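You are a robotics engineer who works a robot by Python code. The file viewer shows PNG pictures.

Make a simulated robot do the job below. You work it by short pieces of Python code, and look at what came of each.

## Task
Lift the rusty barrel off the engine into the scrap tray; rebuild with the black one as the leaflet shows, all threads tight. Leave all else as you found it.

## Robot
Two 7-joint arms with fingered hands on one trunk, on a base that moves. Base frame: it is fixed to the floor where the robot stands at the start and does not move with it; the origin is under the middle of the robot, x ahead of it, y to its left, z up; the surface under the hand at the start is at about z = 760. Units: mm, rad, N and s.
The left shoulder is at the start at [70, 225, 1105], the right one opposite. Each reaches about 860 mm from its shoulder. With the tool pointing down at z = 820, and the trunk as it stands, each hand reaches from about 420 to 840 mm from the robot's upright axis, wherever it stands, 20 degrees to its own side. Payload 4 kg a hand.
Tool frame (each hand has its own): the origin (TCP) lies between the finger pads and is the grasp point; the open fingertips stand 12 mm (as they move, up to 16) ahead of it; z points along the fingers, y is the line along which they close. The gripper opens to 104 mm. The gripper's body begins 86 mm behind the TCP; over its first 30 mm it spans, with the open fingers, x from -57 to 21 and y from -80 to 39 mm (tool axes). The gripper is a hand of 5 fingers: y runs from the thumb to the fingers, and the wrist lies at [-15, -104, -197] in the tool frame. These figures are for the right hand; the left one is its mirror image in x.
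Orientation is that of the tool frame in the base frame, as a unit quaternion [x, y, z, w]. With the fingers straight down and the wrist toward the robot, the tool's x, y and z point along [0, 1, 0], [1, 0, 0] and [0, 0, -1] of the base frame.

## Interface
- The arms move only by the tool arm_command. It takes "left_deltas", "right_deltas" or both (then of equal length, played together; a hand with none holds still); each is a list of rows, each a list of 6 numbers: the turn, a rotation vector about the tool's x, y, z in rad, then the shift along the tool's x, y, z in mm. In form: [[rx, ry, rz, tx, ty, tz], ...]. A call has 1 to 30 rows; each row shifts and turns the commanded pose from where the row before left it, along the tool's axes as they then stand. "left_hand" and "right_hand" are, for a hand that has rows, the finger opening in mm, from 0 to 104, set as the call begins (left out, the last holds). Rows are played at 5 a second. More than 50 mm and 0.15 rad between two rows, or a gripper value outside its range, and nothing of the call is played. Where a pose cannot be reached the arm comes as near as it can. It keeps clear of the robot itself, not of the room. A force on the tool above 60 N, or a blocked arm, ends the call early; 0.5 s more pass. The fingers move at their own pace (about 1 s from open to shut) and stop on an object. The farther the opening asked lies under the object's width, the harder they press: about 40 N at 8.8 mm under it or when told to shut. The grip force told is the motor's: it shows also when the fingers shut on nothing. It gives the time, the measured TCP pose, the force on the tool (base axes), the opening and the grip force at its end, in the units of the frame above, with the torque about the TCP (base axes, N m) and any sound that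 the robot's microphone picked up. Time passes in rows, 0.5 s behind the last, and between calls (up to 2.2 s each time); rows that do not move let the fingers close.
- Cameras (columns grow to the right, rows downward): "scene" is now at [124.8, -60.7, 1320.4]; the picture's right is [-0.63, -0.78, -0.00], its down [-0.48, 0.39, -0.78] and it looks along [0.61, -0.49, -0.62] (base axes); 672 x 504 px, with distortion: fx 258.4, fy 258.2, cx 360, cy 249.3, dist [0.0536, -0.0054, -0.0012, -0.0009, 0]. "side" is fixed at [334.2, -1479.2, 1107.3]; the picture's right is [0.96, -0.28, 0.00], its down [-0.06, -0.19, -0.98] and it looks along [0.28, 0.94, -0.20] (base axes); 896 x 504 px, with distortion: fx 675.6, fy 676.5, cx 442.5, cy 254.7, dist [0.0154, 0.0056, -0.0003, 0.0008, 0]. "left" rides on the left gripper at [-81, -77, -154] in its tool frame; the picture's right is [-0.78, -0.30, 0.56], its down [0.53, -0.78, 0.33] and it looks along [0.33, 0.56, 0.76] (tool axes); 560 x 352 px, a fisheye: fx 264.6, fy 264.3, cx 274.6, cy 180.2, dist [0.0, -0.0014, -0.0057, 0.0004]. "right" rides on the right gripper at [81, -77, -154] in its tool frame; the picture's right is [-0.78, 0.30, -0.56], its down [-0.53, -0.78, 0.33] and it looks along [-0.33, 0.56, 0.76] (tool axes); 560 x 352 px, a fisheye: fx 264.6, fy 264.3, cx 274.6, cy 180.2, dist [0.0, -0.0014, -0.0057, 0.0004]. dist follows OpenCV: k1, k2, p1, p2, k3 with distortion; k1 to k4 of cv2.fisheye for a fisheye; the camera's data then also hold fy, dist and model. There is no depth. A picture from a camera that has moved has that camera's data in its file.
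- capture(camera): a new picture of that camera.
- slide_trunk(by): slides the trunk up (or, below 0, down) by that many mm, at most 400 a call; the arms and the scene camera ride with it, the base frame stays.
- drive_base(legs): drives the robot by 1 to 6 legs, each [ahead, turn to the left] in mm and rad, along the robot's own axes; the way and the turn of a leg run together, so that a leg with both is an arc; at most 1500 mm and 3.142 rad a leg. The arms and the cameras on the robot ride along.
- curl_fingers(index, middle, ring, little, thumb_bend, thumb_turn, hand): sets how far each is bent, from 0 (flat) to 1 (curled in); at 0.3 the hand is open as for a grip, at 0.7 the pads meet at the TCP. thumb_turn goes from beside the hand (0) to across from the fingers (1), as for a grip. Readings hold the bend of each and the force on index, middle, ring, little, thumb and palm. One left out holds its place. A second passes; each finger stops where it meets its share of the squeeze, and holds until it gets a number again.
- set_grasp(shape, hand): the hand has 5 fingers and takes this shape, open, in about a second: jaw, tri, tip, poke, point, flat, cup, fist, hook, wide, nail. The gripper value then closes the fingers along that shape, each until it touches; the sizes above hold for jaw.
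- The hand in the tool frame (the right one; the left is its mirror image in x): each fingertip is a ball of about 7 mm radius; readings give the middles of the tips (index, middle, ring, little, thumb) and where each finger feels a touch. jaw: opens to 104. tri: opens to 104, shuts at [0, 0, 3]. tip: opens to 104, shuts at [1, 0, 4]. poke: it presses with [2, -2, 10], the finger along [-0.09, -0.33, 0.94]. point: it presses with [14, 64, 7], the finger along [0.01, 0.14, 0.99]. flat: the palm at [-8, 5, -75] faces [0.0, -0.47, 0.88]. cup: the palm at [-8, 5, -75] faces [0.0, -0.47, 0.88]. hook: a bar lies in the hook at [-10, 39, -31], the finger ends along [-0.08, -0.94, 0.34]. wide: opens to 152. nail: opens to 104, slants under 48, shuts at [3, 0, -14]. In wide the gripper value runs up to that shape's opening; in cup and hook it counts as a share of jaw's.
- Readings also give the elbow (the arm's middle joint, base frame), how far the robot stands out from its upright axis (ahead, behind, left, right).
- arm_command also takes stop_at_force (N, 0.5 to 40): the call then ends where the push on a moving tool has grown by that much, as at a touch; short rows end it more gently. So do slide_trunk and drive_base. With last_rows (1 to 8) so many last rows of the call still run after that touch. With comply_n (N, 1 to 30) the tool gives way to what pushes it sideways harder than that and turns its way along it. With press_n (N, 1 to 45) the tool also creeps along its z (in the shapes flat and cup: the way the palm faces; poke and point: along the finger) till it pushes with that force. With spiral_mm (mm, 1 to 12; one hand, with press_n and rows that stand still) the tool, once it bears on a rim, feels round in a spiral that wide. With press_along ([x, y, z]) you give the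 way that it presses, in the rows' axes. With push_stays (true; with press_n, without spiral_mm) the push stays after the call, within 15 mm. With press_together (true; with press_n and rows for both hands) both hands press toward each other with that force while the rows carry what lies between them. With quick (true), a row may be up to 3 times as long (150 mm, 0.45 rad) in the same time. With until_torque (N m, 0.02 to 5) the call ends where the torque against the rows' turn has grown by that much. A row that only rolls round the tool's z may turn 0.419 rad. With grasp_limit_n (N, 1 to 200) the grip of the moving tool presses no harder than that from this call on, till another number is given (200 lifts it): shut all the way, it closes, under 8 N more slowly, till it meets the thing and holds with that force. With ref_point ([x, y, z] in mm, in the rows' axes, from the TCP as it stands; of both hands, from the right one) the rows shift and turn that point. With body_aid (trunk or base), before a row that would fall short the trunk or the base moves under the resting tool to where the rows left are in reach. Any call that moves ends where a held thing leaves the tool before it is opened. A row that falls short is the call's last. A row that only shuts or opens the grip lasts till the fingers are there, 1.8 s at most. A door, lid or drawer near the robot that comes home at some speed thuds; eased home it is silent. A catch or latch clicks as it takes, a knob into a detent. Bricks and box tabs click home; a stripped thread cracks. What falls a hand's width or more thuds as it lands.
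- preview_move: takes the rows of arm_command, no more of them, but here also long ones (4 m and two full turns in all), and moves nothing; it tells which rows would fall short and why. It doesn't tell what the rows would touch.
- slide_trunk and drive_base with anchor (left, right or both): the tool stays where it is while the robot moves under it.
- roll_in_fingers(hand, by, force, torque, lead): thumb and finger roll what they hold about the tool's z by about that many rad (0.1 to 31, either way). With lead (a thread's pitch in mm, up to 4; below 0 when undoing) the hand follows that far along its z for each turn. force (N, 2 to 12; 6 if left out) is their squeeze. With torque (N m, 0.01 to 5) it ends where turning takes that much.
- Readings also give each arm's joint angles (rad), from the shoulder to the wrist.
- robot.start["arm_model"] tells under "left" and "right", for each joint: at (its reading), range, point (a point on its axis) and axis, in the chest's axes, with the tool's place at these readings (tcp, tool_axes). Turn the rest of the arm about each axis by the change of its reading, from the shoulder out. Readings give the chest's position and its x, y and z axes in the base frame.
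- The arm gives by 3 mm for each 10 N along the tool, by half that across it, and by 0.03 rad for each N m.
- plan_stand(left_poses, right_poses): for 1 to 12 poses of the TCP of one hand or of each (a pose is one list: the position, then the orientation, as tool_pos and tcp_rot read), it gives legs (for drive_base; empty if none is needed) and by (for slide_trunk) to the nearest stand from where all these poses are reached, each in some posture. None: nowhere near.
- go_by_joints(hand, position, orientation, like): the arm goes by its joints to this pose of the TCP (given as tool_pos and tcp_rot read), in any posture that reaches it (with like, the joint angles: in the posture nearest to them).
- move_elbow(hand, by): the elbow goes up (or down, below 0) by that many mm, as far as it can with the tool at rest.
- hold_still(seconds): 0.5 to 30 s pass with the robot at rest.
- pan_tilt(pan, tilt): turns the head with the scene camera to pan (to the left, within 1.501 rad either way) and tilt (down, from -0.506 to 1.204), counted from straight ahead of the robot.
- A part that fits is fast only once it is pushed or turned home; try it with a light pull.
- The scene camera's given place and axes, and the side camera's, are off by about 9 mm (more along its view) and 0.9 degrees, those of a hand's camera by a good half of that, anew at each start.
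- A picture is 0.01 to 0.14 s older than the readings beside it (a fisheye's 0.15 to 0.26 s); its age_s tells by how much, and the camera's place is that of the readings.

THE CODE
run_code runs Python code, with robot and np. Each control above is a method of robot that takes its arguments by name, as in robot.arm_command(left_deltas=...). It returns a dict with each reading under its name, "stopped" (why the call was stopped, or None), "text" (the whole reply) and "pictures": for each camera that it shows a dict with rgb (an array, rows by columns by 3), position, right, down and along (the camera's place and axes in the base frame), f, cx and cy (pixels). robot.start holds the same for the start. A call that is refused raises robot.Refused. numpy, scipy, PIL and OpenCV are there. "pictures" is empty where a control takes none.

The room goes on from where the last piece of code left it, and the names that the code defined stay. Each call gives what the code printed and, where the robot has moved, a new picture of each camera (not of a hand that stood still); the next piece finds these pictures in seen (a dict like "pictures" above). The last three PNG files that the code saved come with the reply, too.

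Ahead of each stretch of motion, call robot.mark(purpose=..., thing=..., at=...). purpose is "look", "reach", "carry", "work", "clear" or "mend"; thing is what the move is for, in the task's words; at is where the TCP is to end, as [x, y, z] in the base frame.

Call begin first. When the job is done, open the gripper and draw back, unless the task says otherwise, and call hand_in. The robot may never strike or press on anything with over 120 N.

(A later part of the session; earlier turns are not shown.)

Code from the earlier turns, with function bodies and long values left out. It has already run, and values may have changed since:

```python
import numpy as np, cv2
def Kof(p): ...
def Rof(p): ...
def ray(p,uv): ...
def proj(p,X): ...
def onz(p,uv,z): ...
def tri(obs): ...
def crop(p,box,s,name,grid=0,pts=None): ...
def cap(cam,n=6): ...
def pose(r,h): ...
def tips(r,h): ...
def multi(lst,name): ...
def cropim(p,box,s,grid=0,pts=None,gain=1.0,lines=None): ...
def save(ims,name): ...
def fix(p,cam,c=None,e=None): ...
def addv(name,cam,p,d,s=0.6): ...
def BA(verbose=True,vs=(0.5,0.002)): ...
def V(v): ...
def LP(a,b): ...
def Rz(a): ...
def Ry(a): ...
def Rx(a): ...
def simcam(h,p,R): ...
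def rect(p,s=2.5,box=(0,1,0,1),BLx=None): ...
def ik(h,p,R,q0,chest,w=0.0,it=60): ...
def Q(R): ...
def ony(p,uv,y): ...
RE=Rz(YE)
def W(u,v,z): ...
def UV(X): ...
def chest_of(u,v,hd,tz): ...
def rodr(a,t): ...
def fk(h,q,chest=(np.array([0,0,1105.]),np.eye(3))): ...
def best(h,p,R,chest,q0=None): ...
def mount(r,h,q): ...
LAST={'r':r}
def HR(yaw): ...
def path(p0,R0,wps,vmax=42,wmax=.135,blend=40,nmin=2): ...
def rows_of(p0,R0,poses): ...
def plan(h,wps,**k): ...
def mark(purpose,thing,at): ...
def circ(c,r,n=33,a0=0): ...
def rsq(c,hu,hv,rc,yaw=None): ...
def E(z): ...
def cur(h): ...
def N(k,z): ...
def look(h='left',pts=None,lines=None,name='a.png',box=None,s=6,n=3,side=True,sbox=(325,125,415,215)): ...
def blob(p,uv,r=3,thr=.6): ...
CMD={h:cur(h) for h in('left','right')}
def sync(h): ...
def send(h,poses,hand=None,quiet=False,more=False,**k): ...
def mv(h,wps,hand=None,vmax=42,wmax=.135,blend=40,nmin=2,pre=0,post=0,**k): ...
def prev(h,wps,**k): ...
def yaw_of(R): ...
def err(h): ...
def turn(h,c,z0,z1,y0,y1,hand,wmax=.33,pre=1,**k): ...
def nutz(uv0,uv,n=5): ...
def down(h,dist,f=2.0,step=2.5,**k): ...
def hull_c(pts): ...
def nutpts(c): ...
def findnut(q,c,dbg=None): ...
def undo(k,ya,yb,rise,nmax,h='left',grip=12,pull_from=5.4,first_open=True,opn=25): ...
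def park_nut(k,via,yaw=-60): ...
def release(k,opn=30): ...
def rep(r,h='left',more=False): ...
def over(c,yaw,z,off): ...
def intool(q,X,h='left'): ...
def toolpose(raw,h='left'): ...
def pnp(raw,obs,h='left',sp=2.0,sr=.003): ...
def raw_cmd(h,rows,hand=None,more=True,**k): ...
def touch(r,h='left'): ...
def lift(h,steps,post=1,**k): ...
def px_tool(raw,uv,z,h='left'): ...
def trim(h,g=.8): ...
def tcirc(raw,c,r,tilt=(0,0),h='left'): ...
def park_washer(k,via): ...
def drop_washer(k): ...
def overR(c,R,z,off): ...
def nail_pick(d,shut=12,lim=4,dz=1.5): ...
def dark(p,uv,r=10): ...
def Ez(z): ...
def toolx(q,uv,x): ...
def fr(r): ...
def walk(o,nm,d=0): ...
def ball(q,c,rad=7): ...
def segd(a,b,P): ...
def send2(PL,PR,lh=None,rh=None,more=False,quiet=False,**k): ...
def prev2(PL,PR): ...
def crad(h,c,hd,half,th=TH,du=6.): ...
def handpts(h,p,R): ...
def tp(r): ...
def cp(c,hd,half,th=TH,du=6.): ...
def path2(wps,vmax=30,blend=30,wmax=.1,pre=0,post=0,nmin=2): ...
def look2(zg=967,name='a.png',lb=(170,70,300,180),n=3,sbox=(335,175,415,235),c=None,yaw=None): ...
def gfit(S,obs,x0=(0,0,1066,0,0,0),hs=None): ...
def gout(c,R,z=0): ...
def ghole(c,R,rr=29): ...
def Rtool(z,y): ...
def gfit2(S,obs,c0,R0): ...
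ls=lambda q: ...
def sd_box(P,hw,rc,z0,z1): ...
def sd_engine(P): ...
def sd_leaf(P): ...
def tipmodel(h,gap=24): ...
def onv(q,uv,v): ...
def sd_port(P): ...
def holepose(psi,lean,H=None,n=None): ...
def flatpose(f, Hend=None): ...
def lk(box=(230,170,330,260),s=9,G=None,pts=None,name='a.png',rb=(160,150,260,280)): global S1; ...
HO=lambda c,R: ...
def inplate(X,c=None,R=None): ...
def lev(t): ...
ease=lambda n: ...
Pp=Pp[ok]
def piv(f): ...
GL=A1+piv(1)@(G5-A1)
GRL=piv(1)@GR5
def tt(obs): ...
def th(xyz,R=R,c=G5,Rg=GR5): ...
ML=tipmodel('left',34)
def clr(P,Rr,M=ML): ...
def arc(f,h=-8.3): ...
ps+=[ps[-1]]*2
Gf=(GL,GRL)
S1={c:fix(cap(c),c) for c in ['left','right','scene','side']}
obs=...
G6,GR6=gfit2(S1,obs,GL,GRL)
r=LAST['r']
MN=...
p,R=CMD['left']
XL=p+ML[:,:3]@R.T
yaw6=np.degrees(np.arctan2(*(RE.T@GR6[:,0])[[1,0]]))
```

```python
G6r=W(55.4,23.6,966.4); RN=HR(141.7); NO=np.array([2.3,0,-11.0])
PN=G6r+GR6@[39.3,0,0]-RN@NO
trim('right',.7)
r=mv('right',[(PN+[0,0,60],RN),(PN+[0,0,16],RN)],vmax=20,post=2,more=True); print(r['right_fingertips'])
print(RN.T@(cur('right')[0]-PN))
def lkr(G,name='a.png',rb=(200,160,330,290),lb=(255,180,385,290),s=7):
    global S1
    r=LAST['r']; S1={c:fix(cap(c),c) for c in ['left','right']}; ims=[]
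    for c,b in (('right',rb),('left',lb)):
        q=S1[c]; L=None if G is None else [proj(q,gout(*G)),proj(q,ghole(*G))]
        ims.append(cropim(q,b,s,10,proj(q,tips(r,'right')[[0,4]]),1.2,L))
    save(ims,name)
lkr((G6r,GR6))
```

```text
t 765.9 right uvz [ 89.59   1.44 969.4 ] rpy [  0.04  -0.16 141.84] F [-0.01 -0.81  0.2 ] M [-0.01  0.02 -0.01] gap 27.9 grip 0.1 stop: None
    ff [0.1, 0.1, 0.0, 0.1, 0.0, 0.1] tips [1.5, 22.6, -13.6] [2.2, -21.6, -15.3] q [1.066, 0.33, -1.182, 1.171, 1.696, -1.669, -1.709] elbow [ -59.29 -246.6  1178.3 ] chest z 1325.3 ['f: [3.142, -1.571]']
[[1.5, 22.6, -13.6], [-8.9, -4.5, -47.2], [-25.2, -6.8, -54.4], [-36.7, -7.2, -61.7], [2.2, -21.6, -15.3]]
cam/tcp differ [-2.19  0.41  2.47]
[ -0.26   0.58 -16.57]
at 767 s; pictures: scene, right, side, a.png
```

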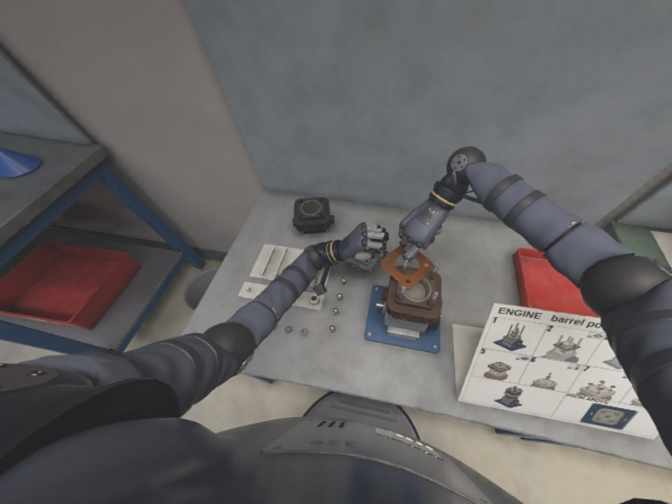

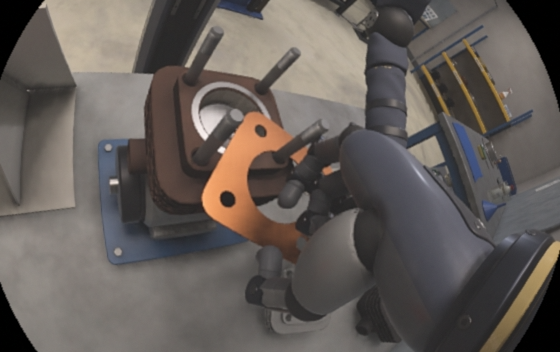

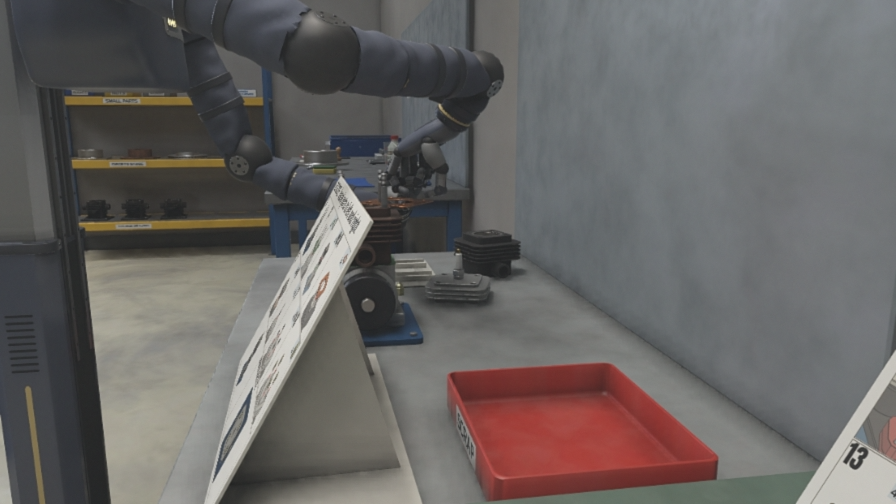

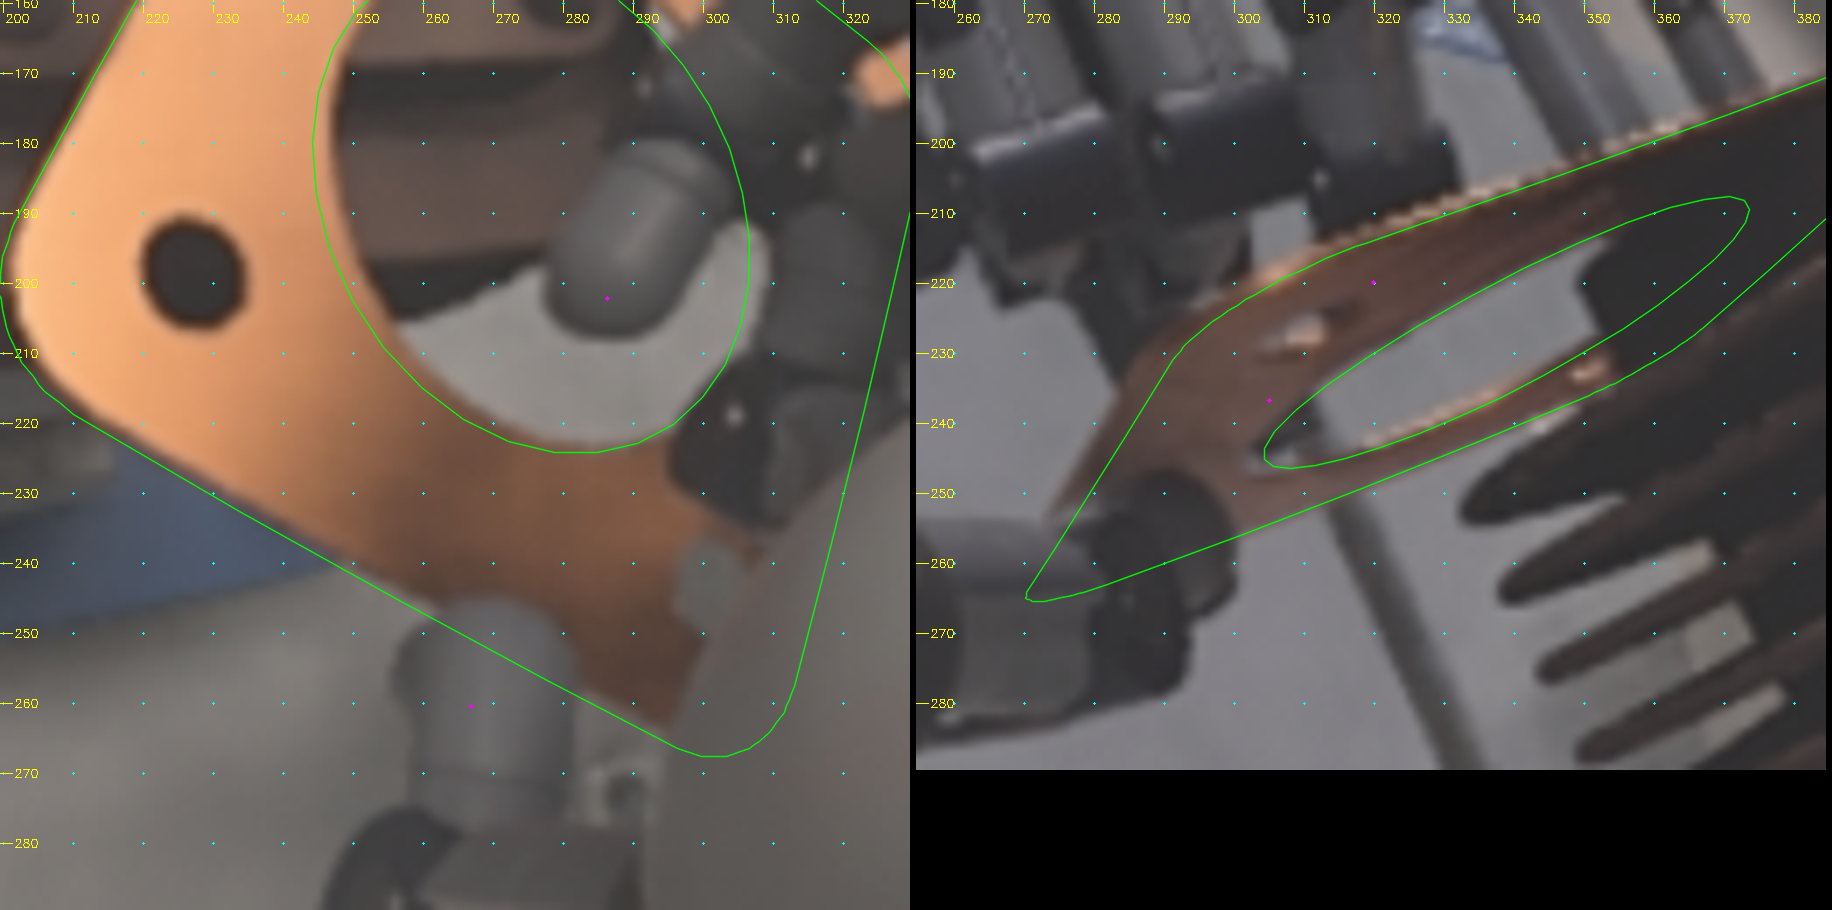

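```python
raw=cap('right'); save([cropim(raw,(235,105,345,215),8,10,None,1.0)],'a.png')
def blob(rgb,uv,rad=11):
    g=rgb.astype(float); m=(g[...,0]-g[...,2]); u,v=int(uv[0]),int(uv[1]); yy,xx=np.mgrid[v-rad:v+rad+1,u-rad:u+rad+1]; s=m[v-rad:v+rad+1,u-rad:u+rad+1]
    hi=np.percentile(s,85); lo=np.percentile(s,5); w=np.clip((hi*.75+lo*.25-s)/((hi-lo)*.5),0,1)*(np.hypot(xx-uv[0],yy-uv[1])<=rad); return np.array([(xx*w).sum(),(yy*w).sum()])/w.sum()
a=blob(raw['rgb'],(227.3,198.6)); b=blob(raw['rgb'],(261,131),9); print(a,b)
for z in (1,3,4.5,6,8):
    A=px_tool(raw,a,z,'right'); B=px_tool(raw,b,z,'right'); d=(B-A)/np.linalg.norm(B-A); nn=np.array([-d[1],d[0],0])
    print(z,A,B,np.linalg.norm(B-A),'web mid',A-6.2*d+33.1*nn,px_tool(raw,(281,222.3),z,'right'),px_tool(raw,(252,242),z,'right'))
```

```text
[227.34 198.78] [260.32 130.52]
1 [35.84  5.27  1.  ] [35.82 71.1   1.  ] 65.82818119444848 web mid [ 2.75 -0.94  1.  ] [-7.18 11.4   1.  ] [  8.61 -12.48   1.  ]
3 [35.32  6.27  3.  ] [35.29 72.97  3.  ] 66.70126885460012 web mid [2.22 0.05 3.  ] [-8.27 12.48  3.  ] [  7.73 -11.71   3.  ]
4.5 [34.93  7.01  4.5 ] [34.9  74.37  4.5 ] 67.35608459971382 web mid [1.83 0.8  4.5 ] [-9.09 13.29  4.5 ] [  7.06 -11.14   4.5 ]
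6 [34.54  7.76  6.  ] [34.51 75.77  6.  ] 68.01090034482755 web mid [1.44 1.55 6.  ] [-9.91 14.1   6.  ] [  6.4  -10.57   6.  ]
8 [34.02  8.76  8.  ] [33.99 77.64  8.  ] 68.88398800497919 web mid [0.92 2.55 8.  ] [-11.    15.18   8.  ] [ 5.52 -9.81  8.  ]
at 767 s; pictures: a.png
```

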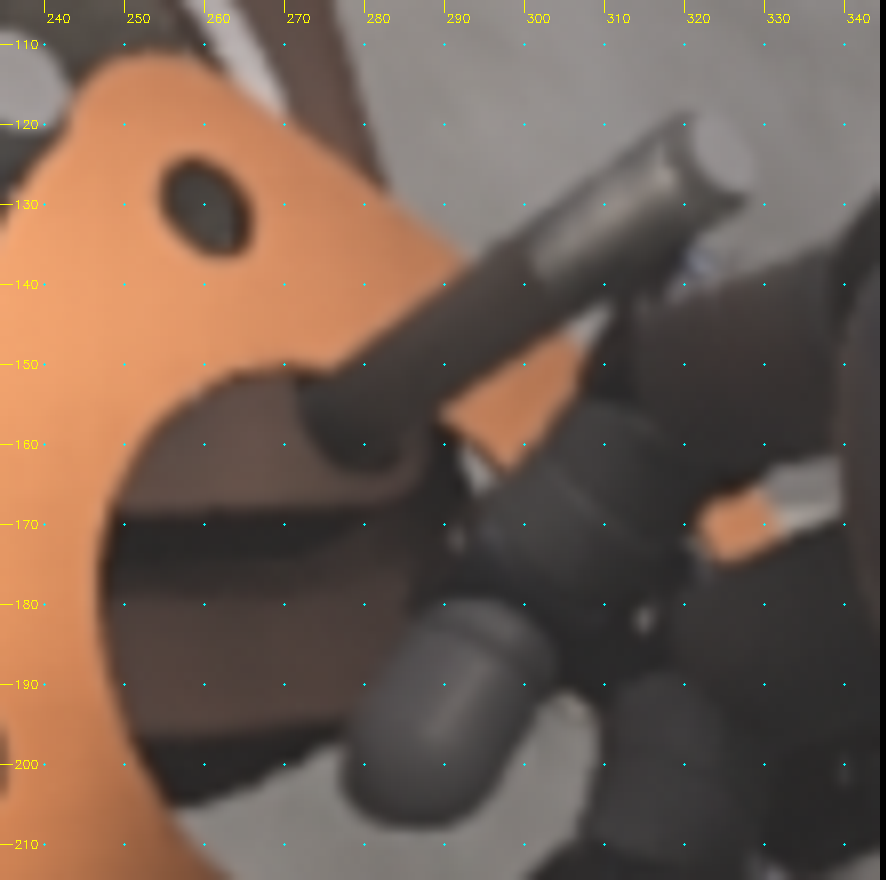

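```python
p,R=CMD['right']
ps=[(p+[0,0,-d],R) for d in (3,6.5,9.5,12,13.7,14.7,14.7,14.7)]
r=send('right',ps,stop_at_force=2.5,more=True); print(r['left_finger forces'])
lkr((G6r,GR6),'a.png',rb=(210,160,330,280),lb=(265,190,385,280))
```

```text
t 768.3 right uvz [ 87.43   0.09 956.  ] rpy [  0.04  -0.16 141.84] F [ 0.78 -0.72  0.6 ] M [ 0.   -0.01  0.01] gap 27.9 grip 0.1 stop: None
    ff [0.0, 0.0, 0.0, 0.0, 0.1, 0.1] tips [1.5, 22.6, -13.6] [2.2, -21.6, -15.3] q [1.051, 0.321, -1.189, 1.145, 1.682, -1.655, -1.733] elbow [ -60.96 -246.08 1175.1 ] chest z 1325.3 ['f: [3.316, -1.571]']
[0.0, 0.0, 0.0, 0.0, 0.0, 0.0]
at 769 s; pictures: scene, right, side, a.png
```

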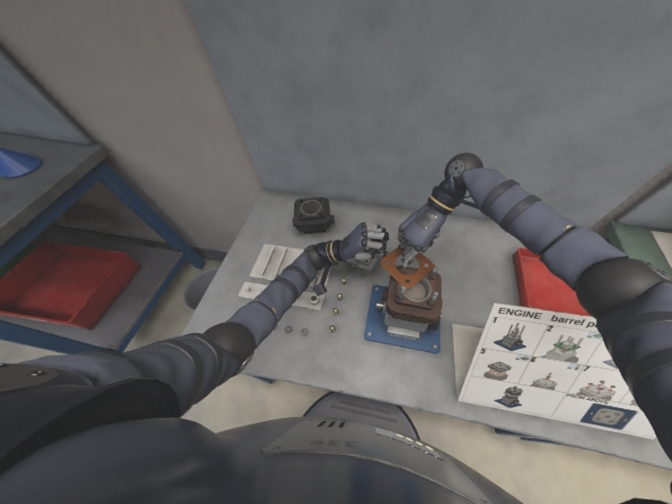

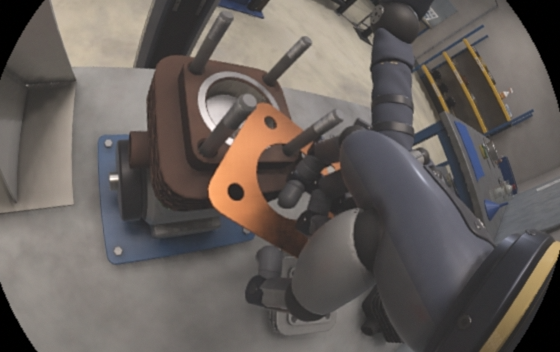

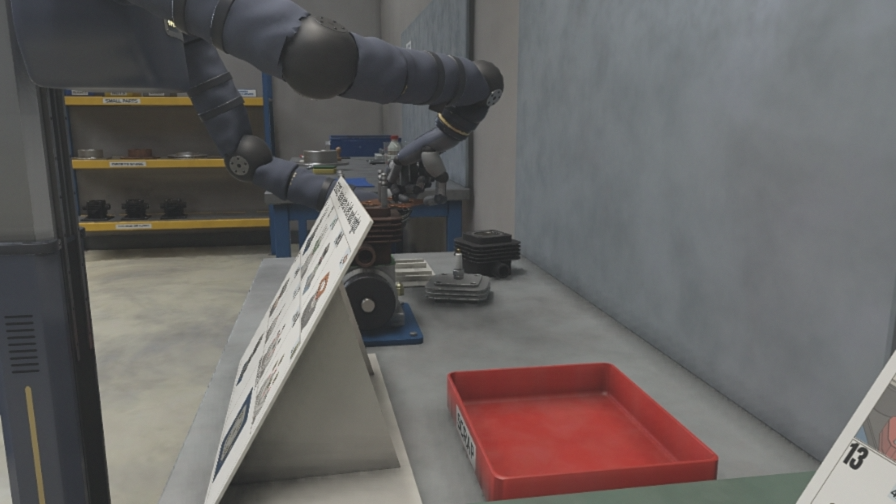

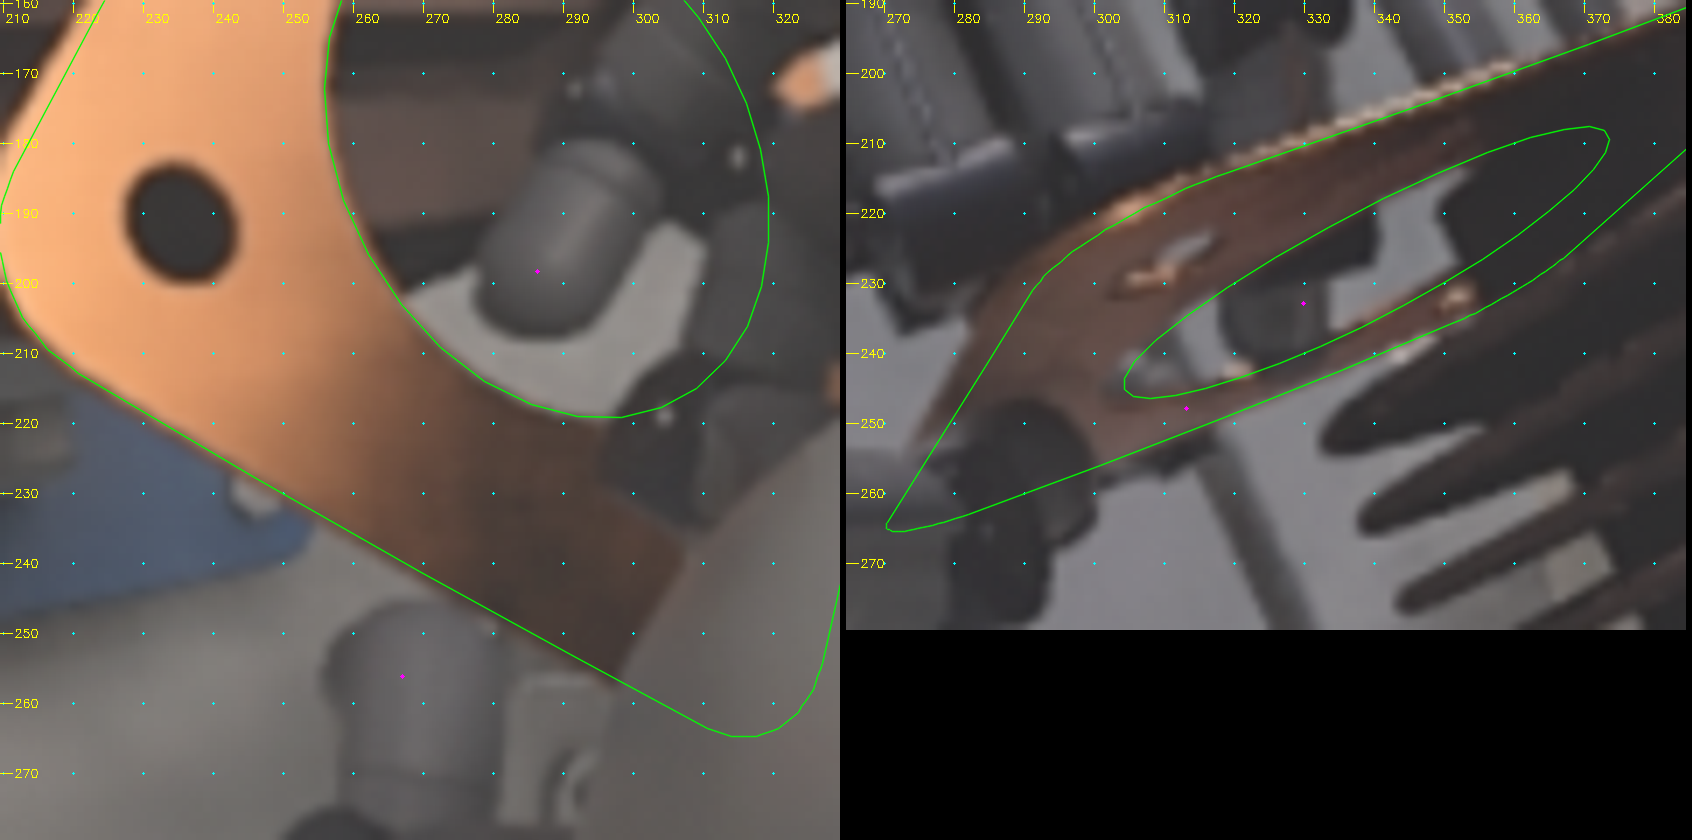

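```python
r=send('right',[CMD['right']]*6,hand=12,grasp_limit_n=5,more=True); print(r['left_finger forces'],touch(r,'right'))
lkr((G6r,GR6),'a.png',rb=(210,160,330,280),lb=(265,190,385,280))
```

```text
t 771.2 right uvz [ 89.23   2.91 958.  ] rpy [  0.29  -0.42 141.33] F [3.64 4.43 3.1 ] M [-0.02  0.16 -0.36] gap 13.0 grip 0.1 stop: stopped in row 6 (right hand): the held thing left the tool; the commanded pose is now the measured one
    ff [0.3, 0.0, 0.0, 0.0, 0.1, 0.1] tips [2.3, 14.0, -13.9] [2.4, -14.1, -14.6] q [1.052, 0.318, -1.185, 1.14, 1.686, -1.658, -1.724] elbow [ -60.31 -243.69 1175.4 ] chest z 1325.4 ['f: [3.142, -1.571]']
[0.0, 0.0, 0.0, 0.0, 0.2, 0.0] []
at 773 s; pictures: scene, right, side, a.png
```

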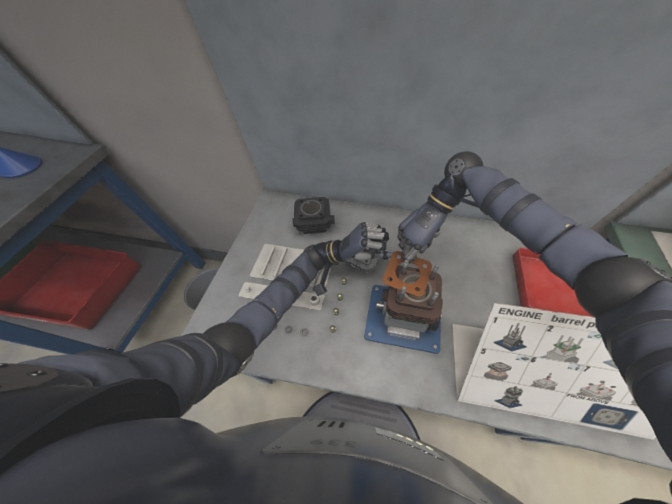

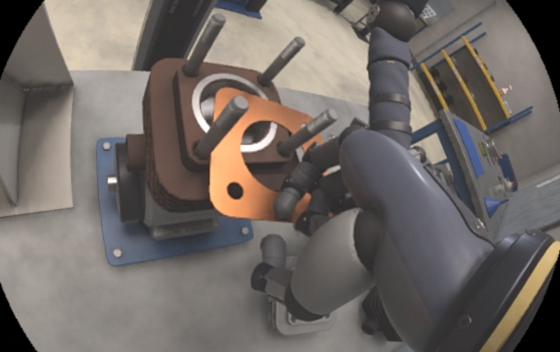

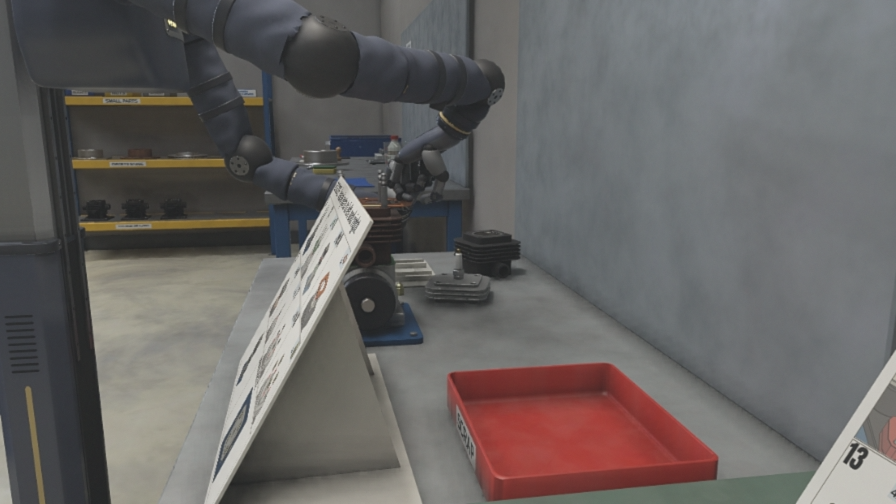

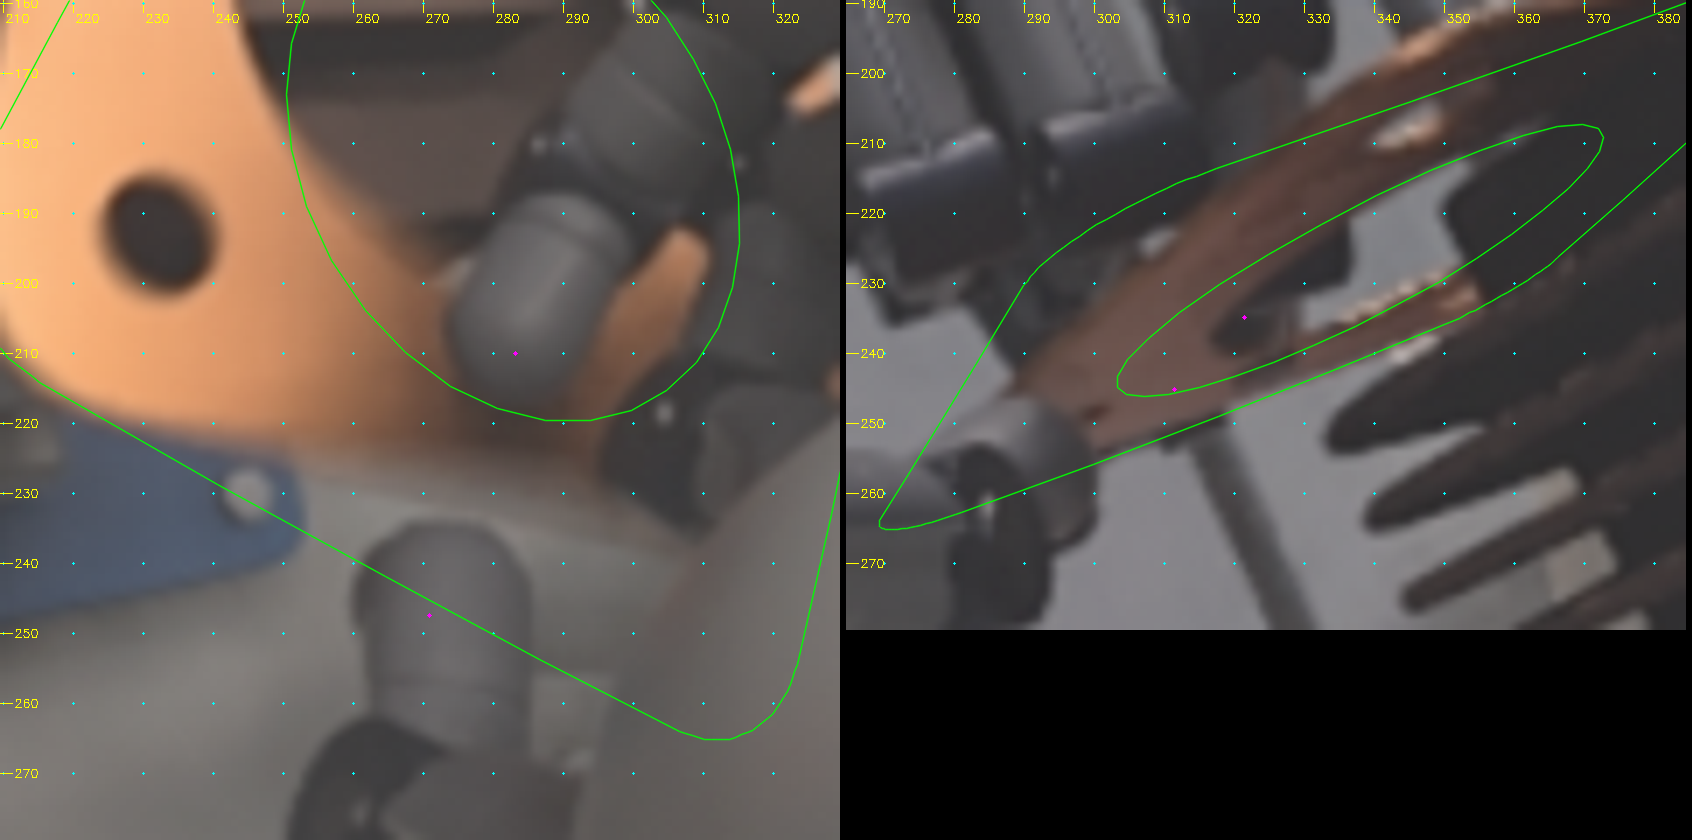

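```python
S1={c:fix(cap(c),c) for c in ['left','right','scene','side']}
save([cropim(S1['left'],(265,165,415,275),6,10,None,1.4),cropim(S1['right'],(190,70,350,270),5,10,None,1.0)],'a.png')
save([cropim(S1['scene'],(360,235,450,310),9,10,None,1.4),cropim(S1['side'],(350,165,450,235),9,10,None,1.4)],'b.png')
print(LAST['r']['text'])
```

```text
time_s: 771.2
left_tool_pos: [608.8, -341.6, 984.0]
left_tcp_rot: [0.749, 0.01, 0.008, 0.662]
left_ft_force: [-0.3, 0.8, -0.8]
left_mean force: [-0.21, 0.28, -0.49]
left_moment: [0.03, -0.02, -0.03]
left_finger_gap: 49.6
left_gripper_force: 0.1
left_shape: fingers
left_bend: [1.0, 0.93, 0.95, 0.96, 0.46, 1.0]
left_finger forces: [0.0, 0.0, 0.0, 0.0, 0.2, 0.0]
left_fingertips: [[-4.7, -4.8, -57.9], [9.6, -4.5, -47.7], [25.0, -6.7, -55.0], [36.9, -7.6, -62.1], [0.5, -25.4, 3.5]]
left_joint angles: [0.337, 0.143, -0.389, 0.97, 2.463, -1.415, -2.051]
left_elbow: [347.7, -36.4, 1024.9]
right_tool_pos: [609.7, -397.5, 958.0]
right_tcp_rot: [-0.383, 0.924, 0.002, -0.004]
right_ft_force: [4.1, 4.0, 3.1]
right_mean force: [0.12, 0.39, 0.69]
right_moment: [0.0, 0.16, -0.36]
right_finger_gap: 13.0
right_gripper_force: 0.1
right_shape: nail
right_bend: [0.73, 0.93, 0.95, 0.96, 0.5, 1.0]
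right_finger forces: [0.3, 0.0, 0.0, 0.0, 0.1, 0.1]
right_fingertips: [[2.3, 14.0, -13.9], [-8.9, -4.1, -48.2], [-25.2, -6.8, -54.4], [-36.7, -7.2, -61.7], [2.4, -14.1, -14.6]]
right_joint angles: [1.052, 0.318, -1.185, 1.14, 1.686, -1.658, -1.724]
right_elbow: [434.0, -626.2, 1175.4]
right joints allow a turn about the tool's z of: [3.142, -1.571]
trunk travel left (down, up): [-821.0, 119.0]
robot x, y, heading: [122.7, -270.4, -0.122]
stands out: [656.0, 270.0, 333.0, 390.0]
chest position: [122.5, -274.2, 1325.4]
chest axes: [[0.9926, -0.1218, -0.0003], [0.1218, 0.9926, -0.0004], [0.0004, 0.0004, 1.0]]
head pan, tilt: [0.201, 0.998]
stopped in row 6 (right hand): the held thing left the tool; the commanded pose is now the measured one
at 775 s; pictures: a.png, b.png
```

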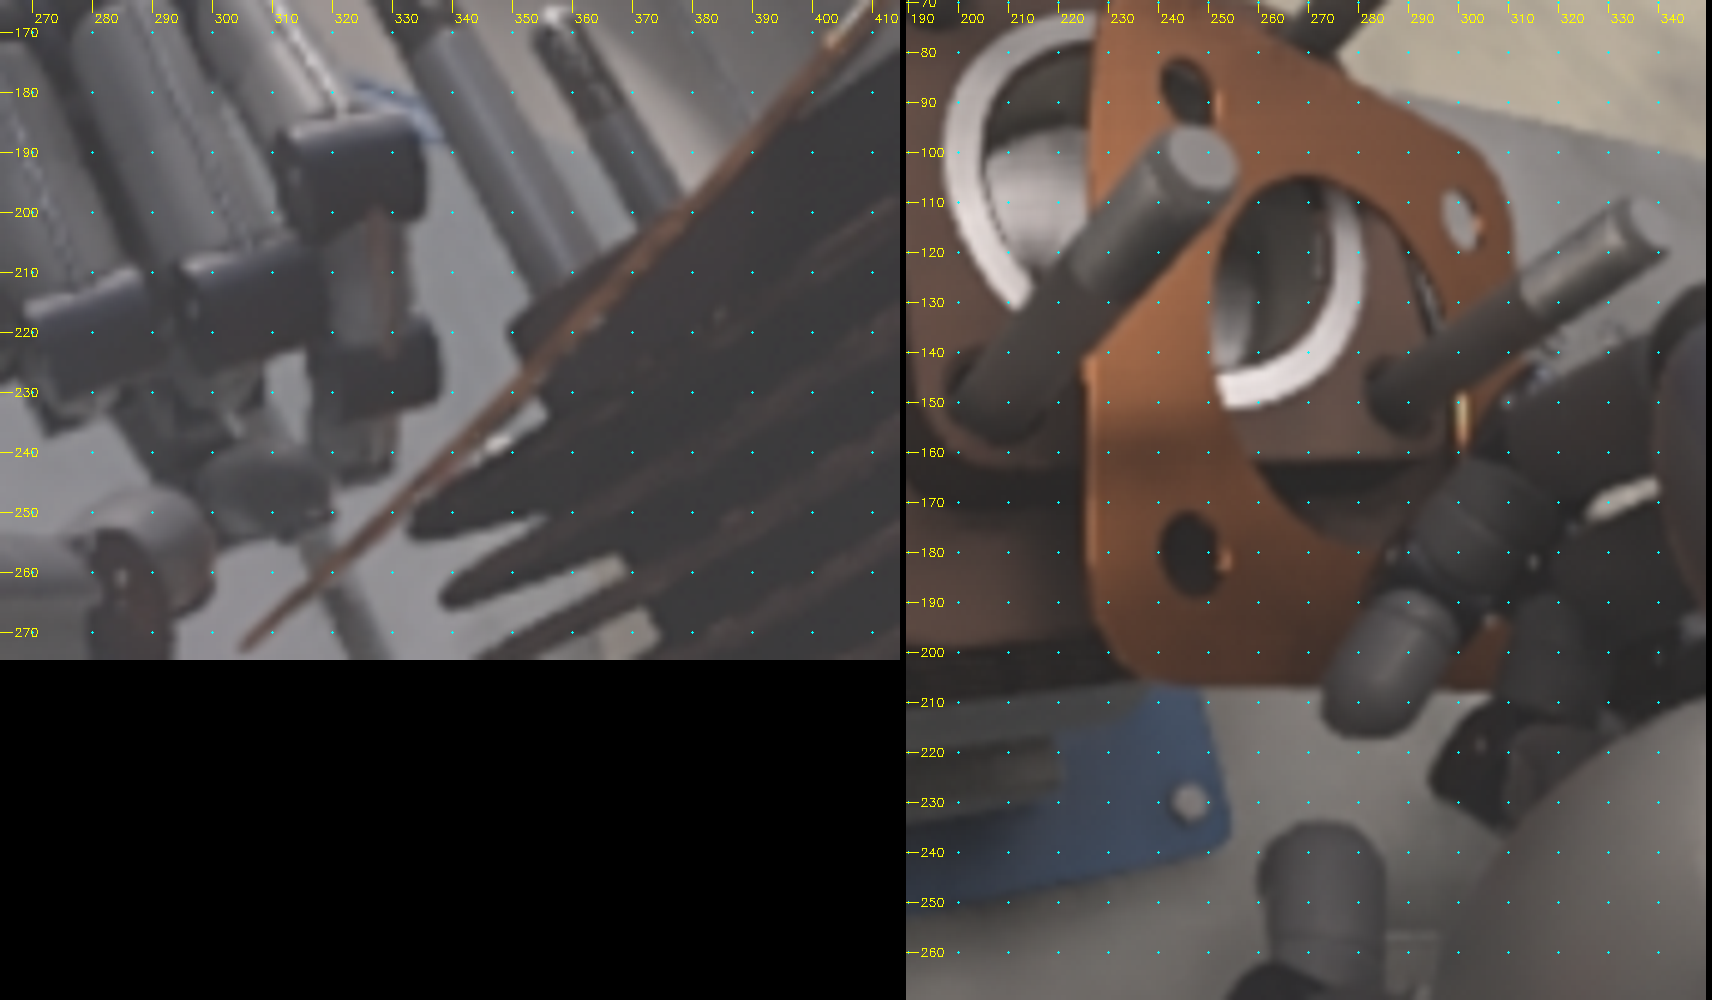

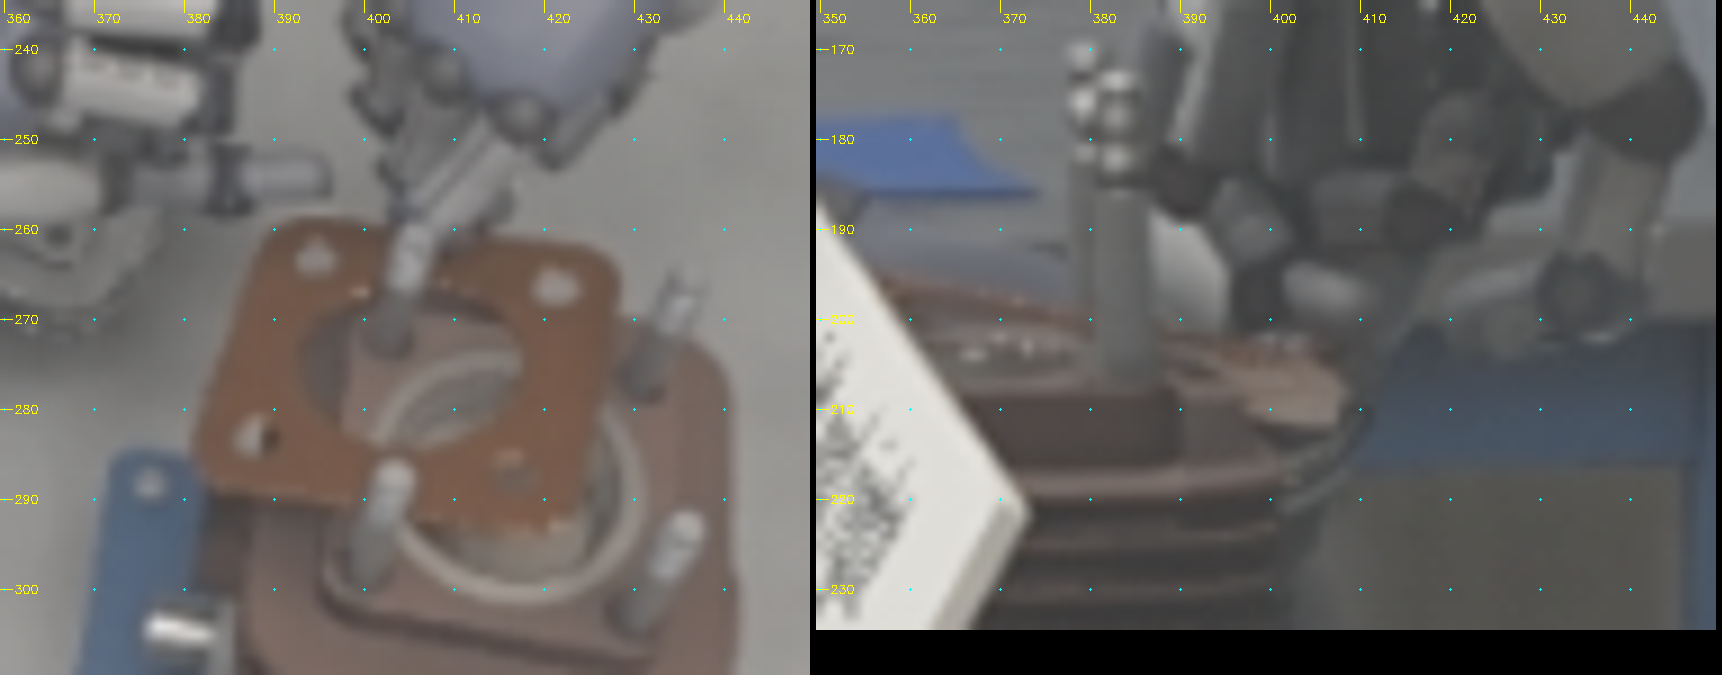

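```python
S0=S1; S1={c:fix(cap(c),c) for c in ['left','right','scene','side']}
print([np.abs(S1[c]['rgb'].astype(float)-S0[c]['rgb']).mean() for c in S1])
save([cropim(S1['left'],(290,150,430,290),6,10,None,1.4),cropim(S1['right'],(190,55,350,235),5,10,None,1.0)],'a.png')
save([cropim(S1['scene'],(360,235,450,310),9,10,None,1.4)],'b.png')
```

```text
[np.float64(0.5485135957792208), np.float64(3.699675324675325), np.float64(0.34820542800453513), np.float64(0.34784521447467875)]
at 775 s; pictures: a.png, b.png
```

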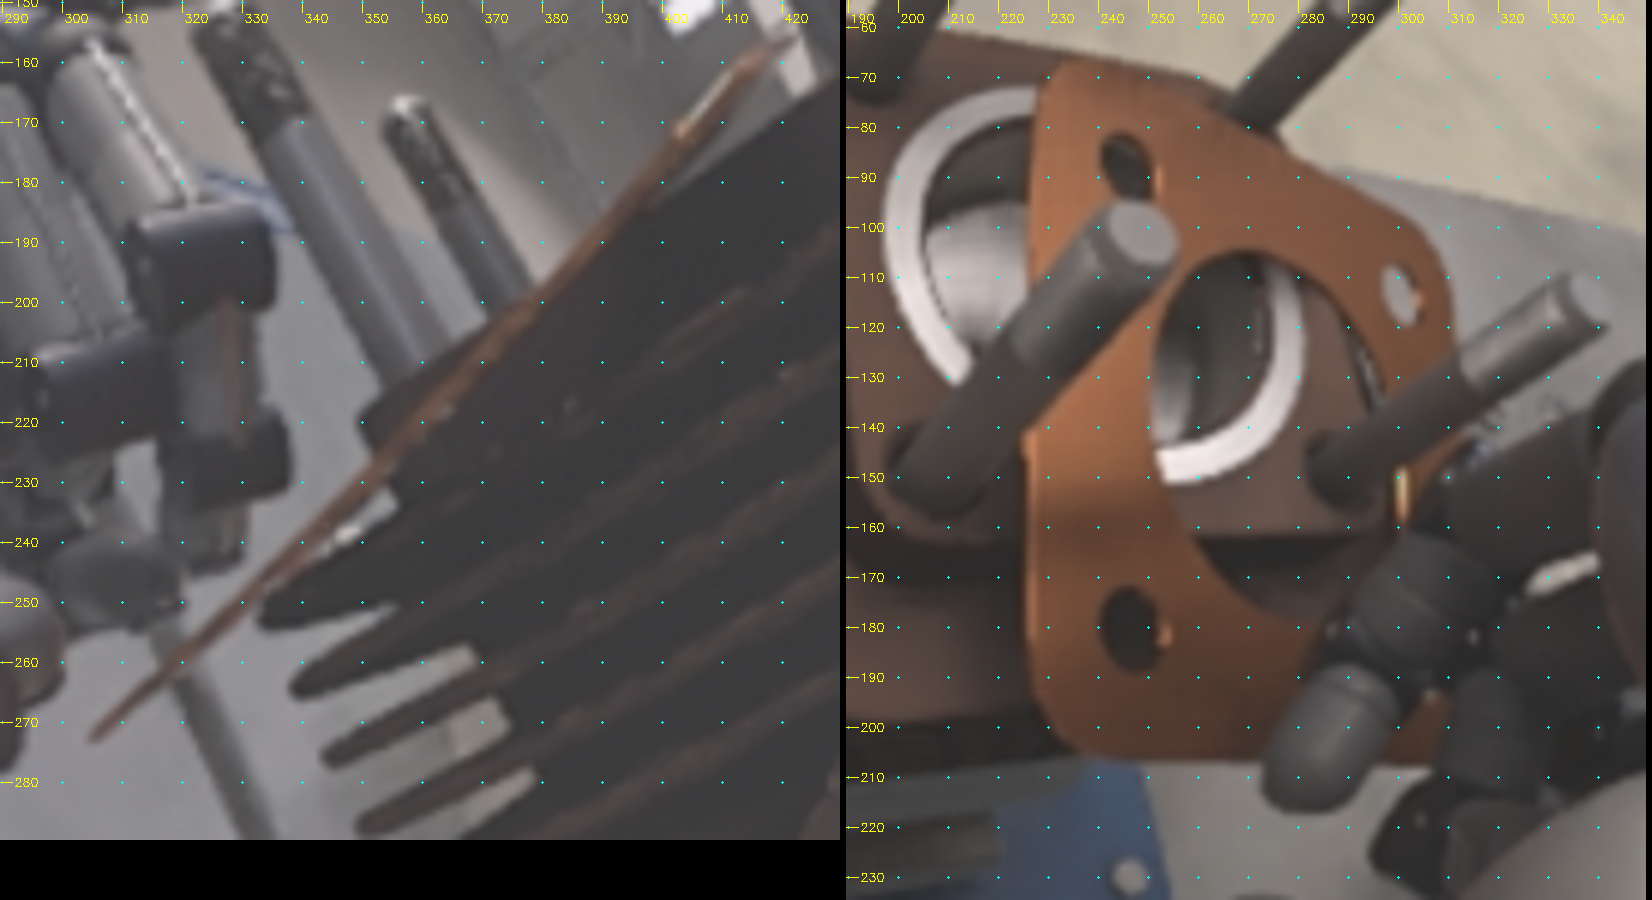

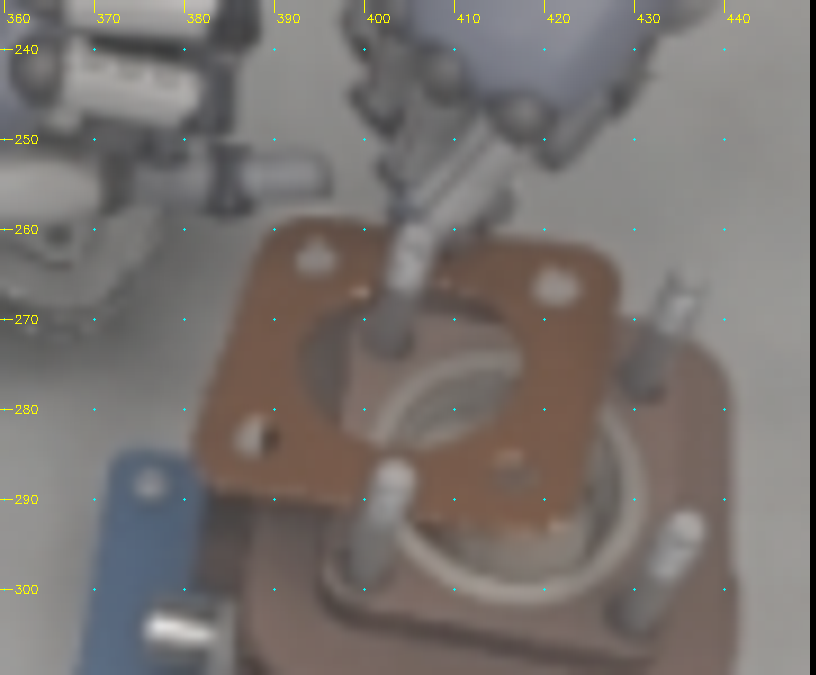

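```python
obs=[('right','NR',(246.5,88.5)),('right','FR',(246.8,180.3)),('right','NL',(301,113)),('scene','NL',(388,283)),('scene','NR',(416.5,287)),('scene','FR',(421.3,266.2)),('scene','FL',(394.6,263))]
G7,GR7=gfit2(S1,obs,W(28,22,963),RE.copy())
print({k:UV(v) for k,v in HO(G7,GR7).items()}); print(RE.T@GR7)
print('left cam height over plate',inplate(S1['left']['position'],G7,GR7))
print('stud',inplate(W(32.5,32,960),G7,GR7))
Pp[:,2]=-.75
d=sd_engine(G7+Pp@GR7.T); i=np.argsort(d)[:16]; print(np.c_[Pp[i,:2],d[i],[UV(x) for x in G7+Pp[i]@GR7.T]])
ims=[]
for c,b,s in (('left',(290,150,430,290),6),('right',(190,55,350,235),5)):
    q=S1[c]; ims.append(cropim(q,b,s,10,proj(q,list(HO(G7,GR7).values())),1.4,[proj(q,gout(G7,GR7)),proj(q,ghole(G7,GR7))]))
save(ims,'a.png')
```

```text
c [ 23.2   23.64 968.49] normal [0.23 0.2  0.95] tilt 17.338551265208253 rms 1.1314887735572892
   FL [ 71.75  62.38 949.12]
   FR [ 63.96 -27.07 969.25]
   NR [-25.36 -15.1  987.87]
   NL [-17.57  74.35 967.74]
{'FL': array([ 58.13,  51.51, 954.55]), 'FR': array([ 52.52, -12.84, 969.04]), 'NR': array([-11.73,  -4.23, 982.43]), 'NL': array([ -6.13,  60.12, 967.95])}
[[ 0.97  0.08  0.23]
 [-0.13  0.97  0.2 ]
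 [-0.2  -0.22  0.95]]
left cam height over plate [-53.41 182.32 -12.04]
stud [ 9.66 10.77 -4.38]
[[ 31.    33.     2.4   55.91  51.54 954.29]
 [ 29.    35.     2.41  54.14  53.75 954.25]
 [ 33.    31.     2.53  57.68  49.34 954.32]
 [ 27.    37.     2.59  52.37  55.95 954.22]
 [ 23.   -19.     2.65  43.74   2.03 967.28]
 [ 27.    35.     2.66  52.2   54.01 954.66]
 [ 25.    37.     2.66  50.43  56.21 954.62]
 [ 29.    33.     2.69  53.97  51.8  954.69]
 [ 31.    31.     2.72  55.74  49.6  954.72]
 [ 33.    29.     2.76  57.51  47.39 954.76]
 [ 31.    35.     2.79  56.08  53.49 953.85]
 [ 35.    29.     2.87  59.46  47.13 954.35]
 [ 33.    33.     2.87  57.85  51.28 953.88]
 [ 35.    27.     2.91  59.29  45.19 954.79]
 [ 15.   -49.     2.96  33.44 -26.09 975.46]
 [ 23.   -21.     2.96  43.57   0.09 967.72]]
at 775 s; pictures: a.png
```

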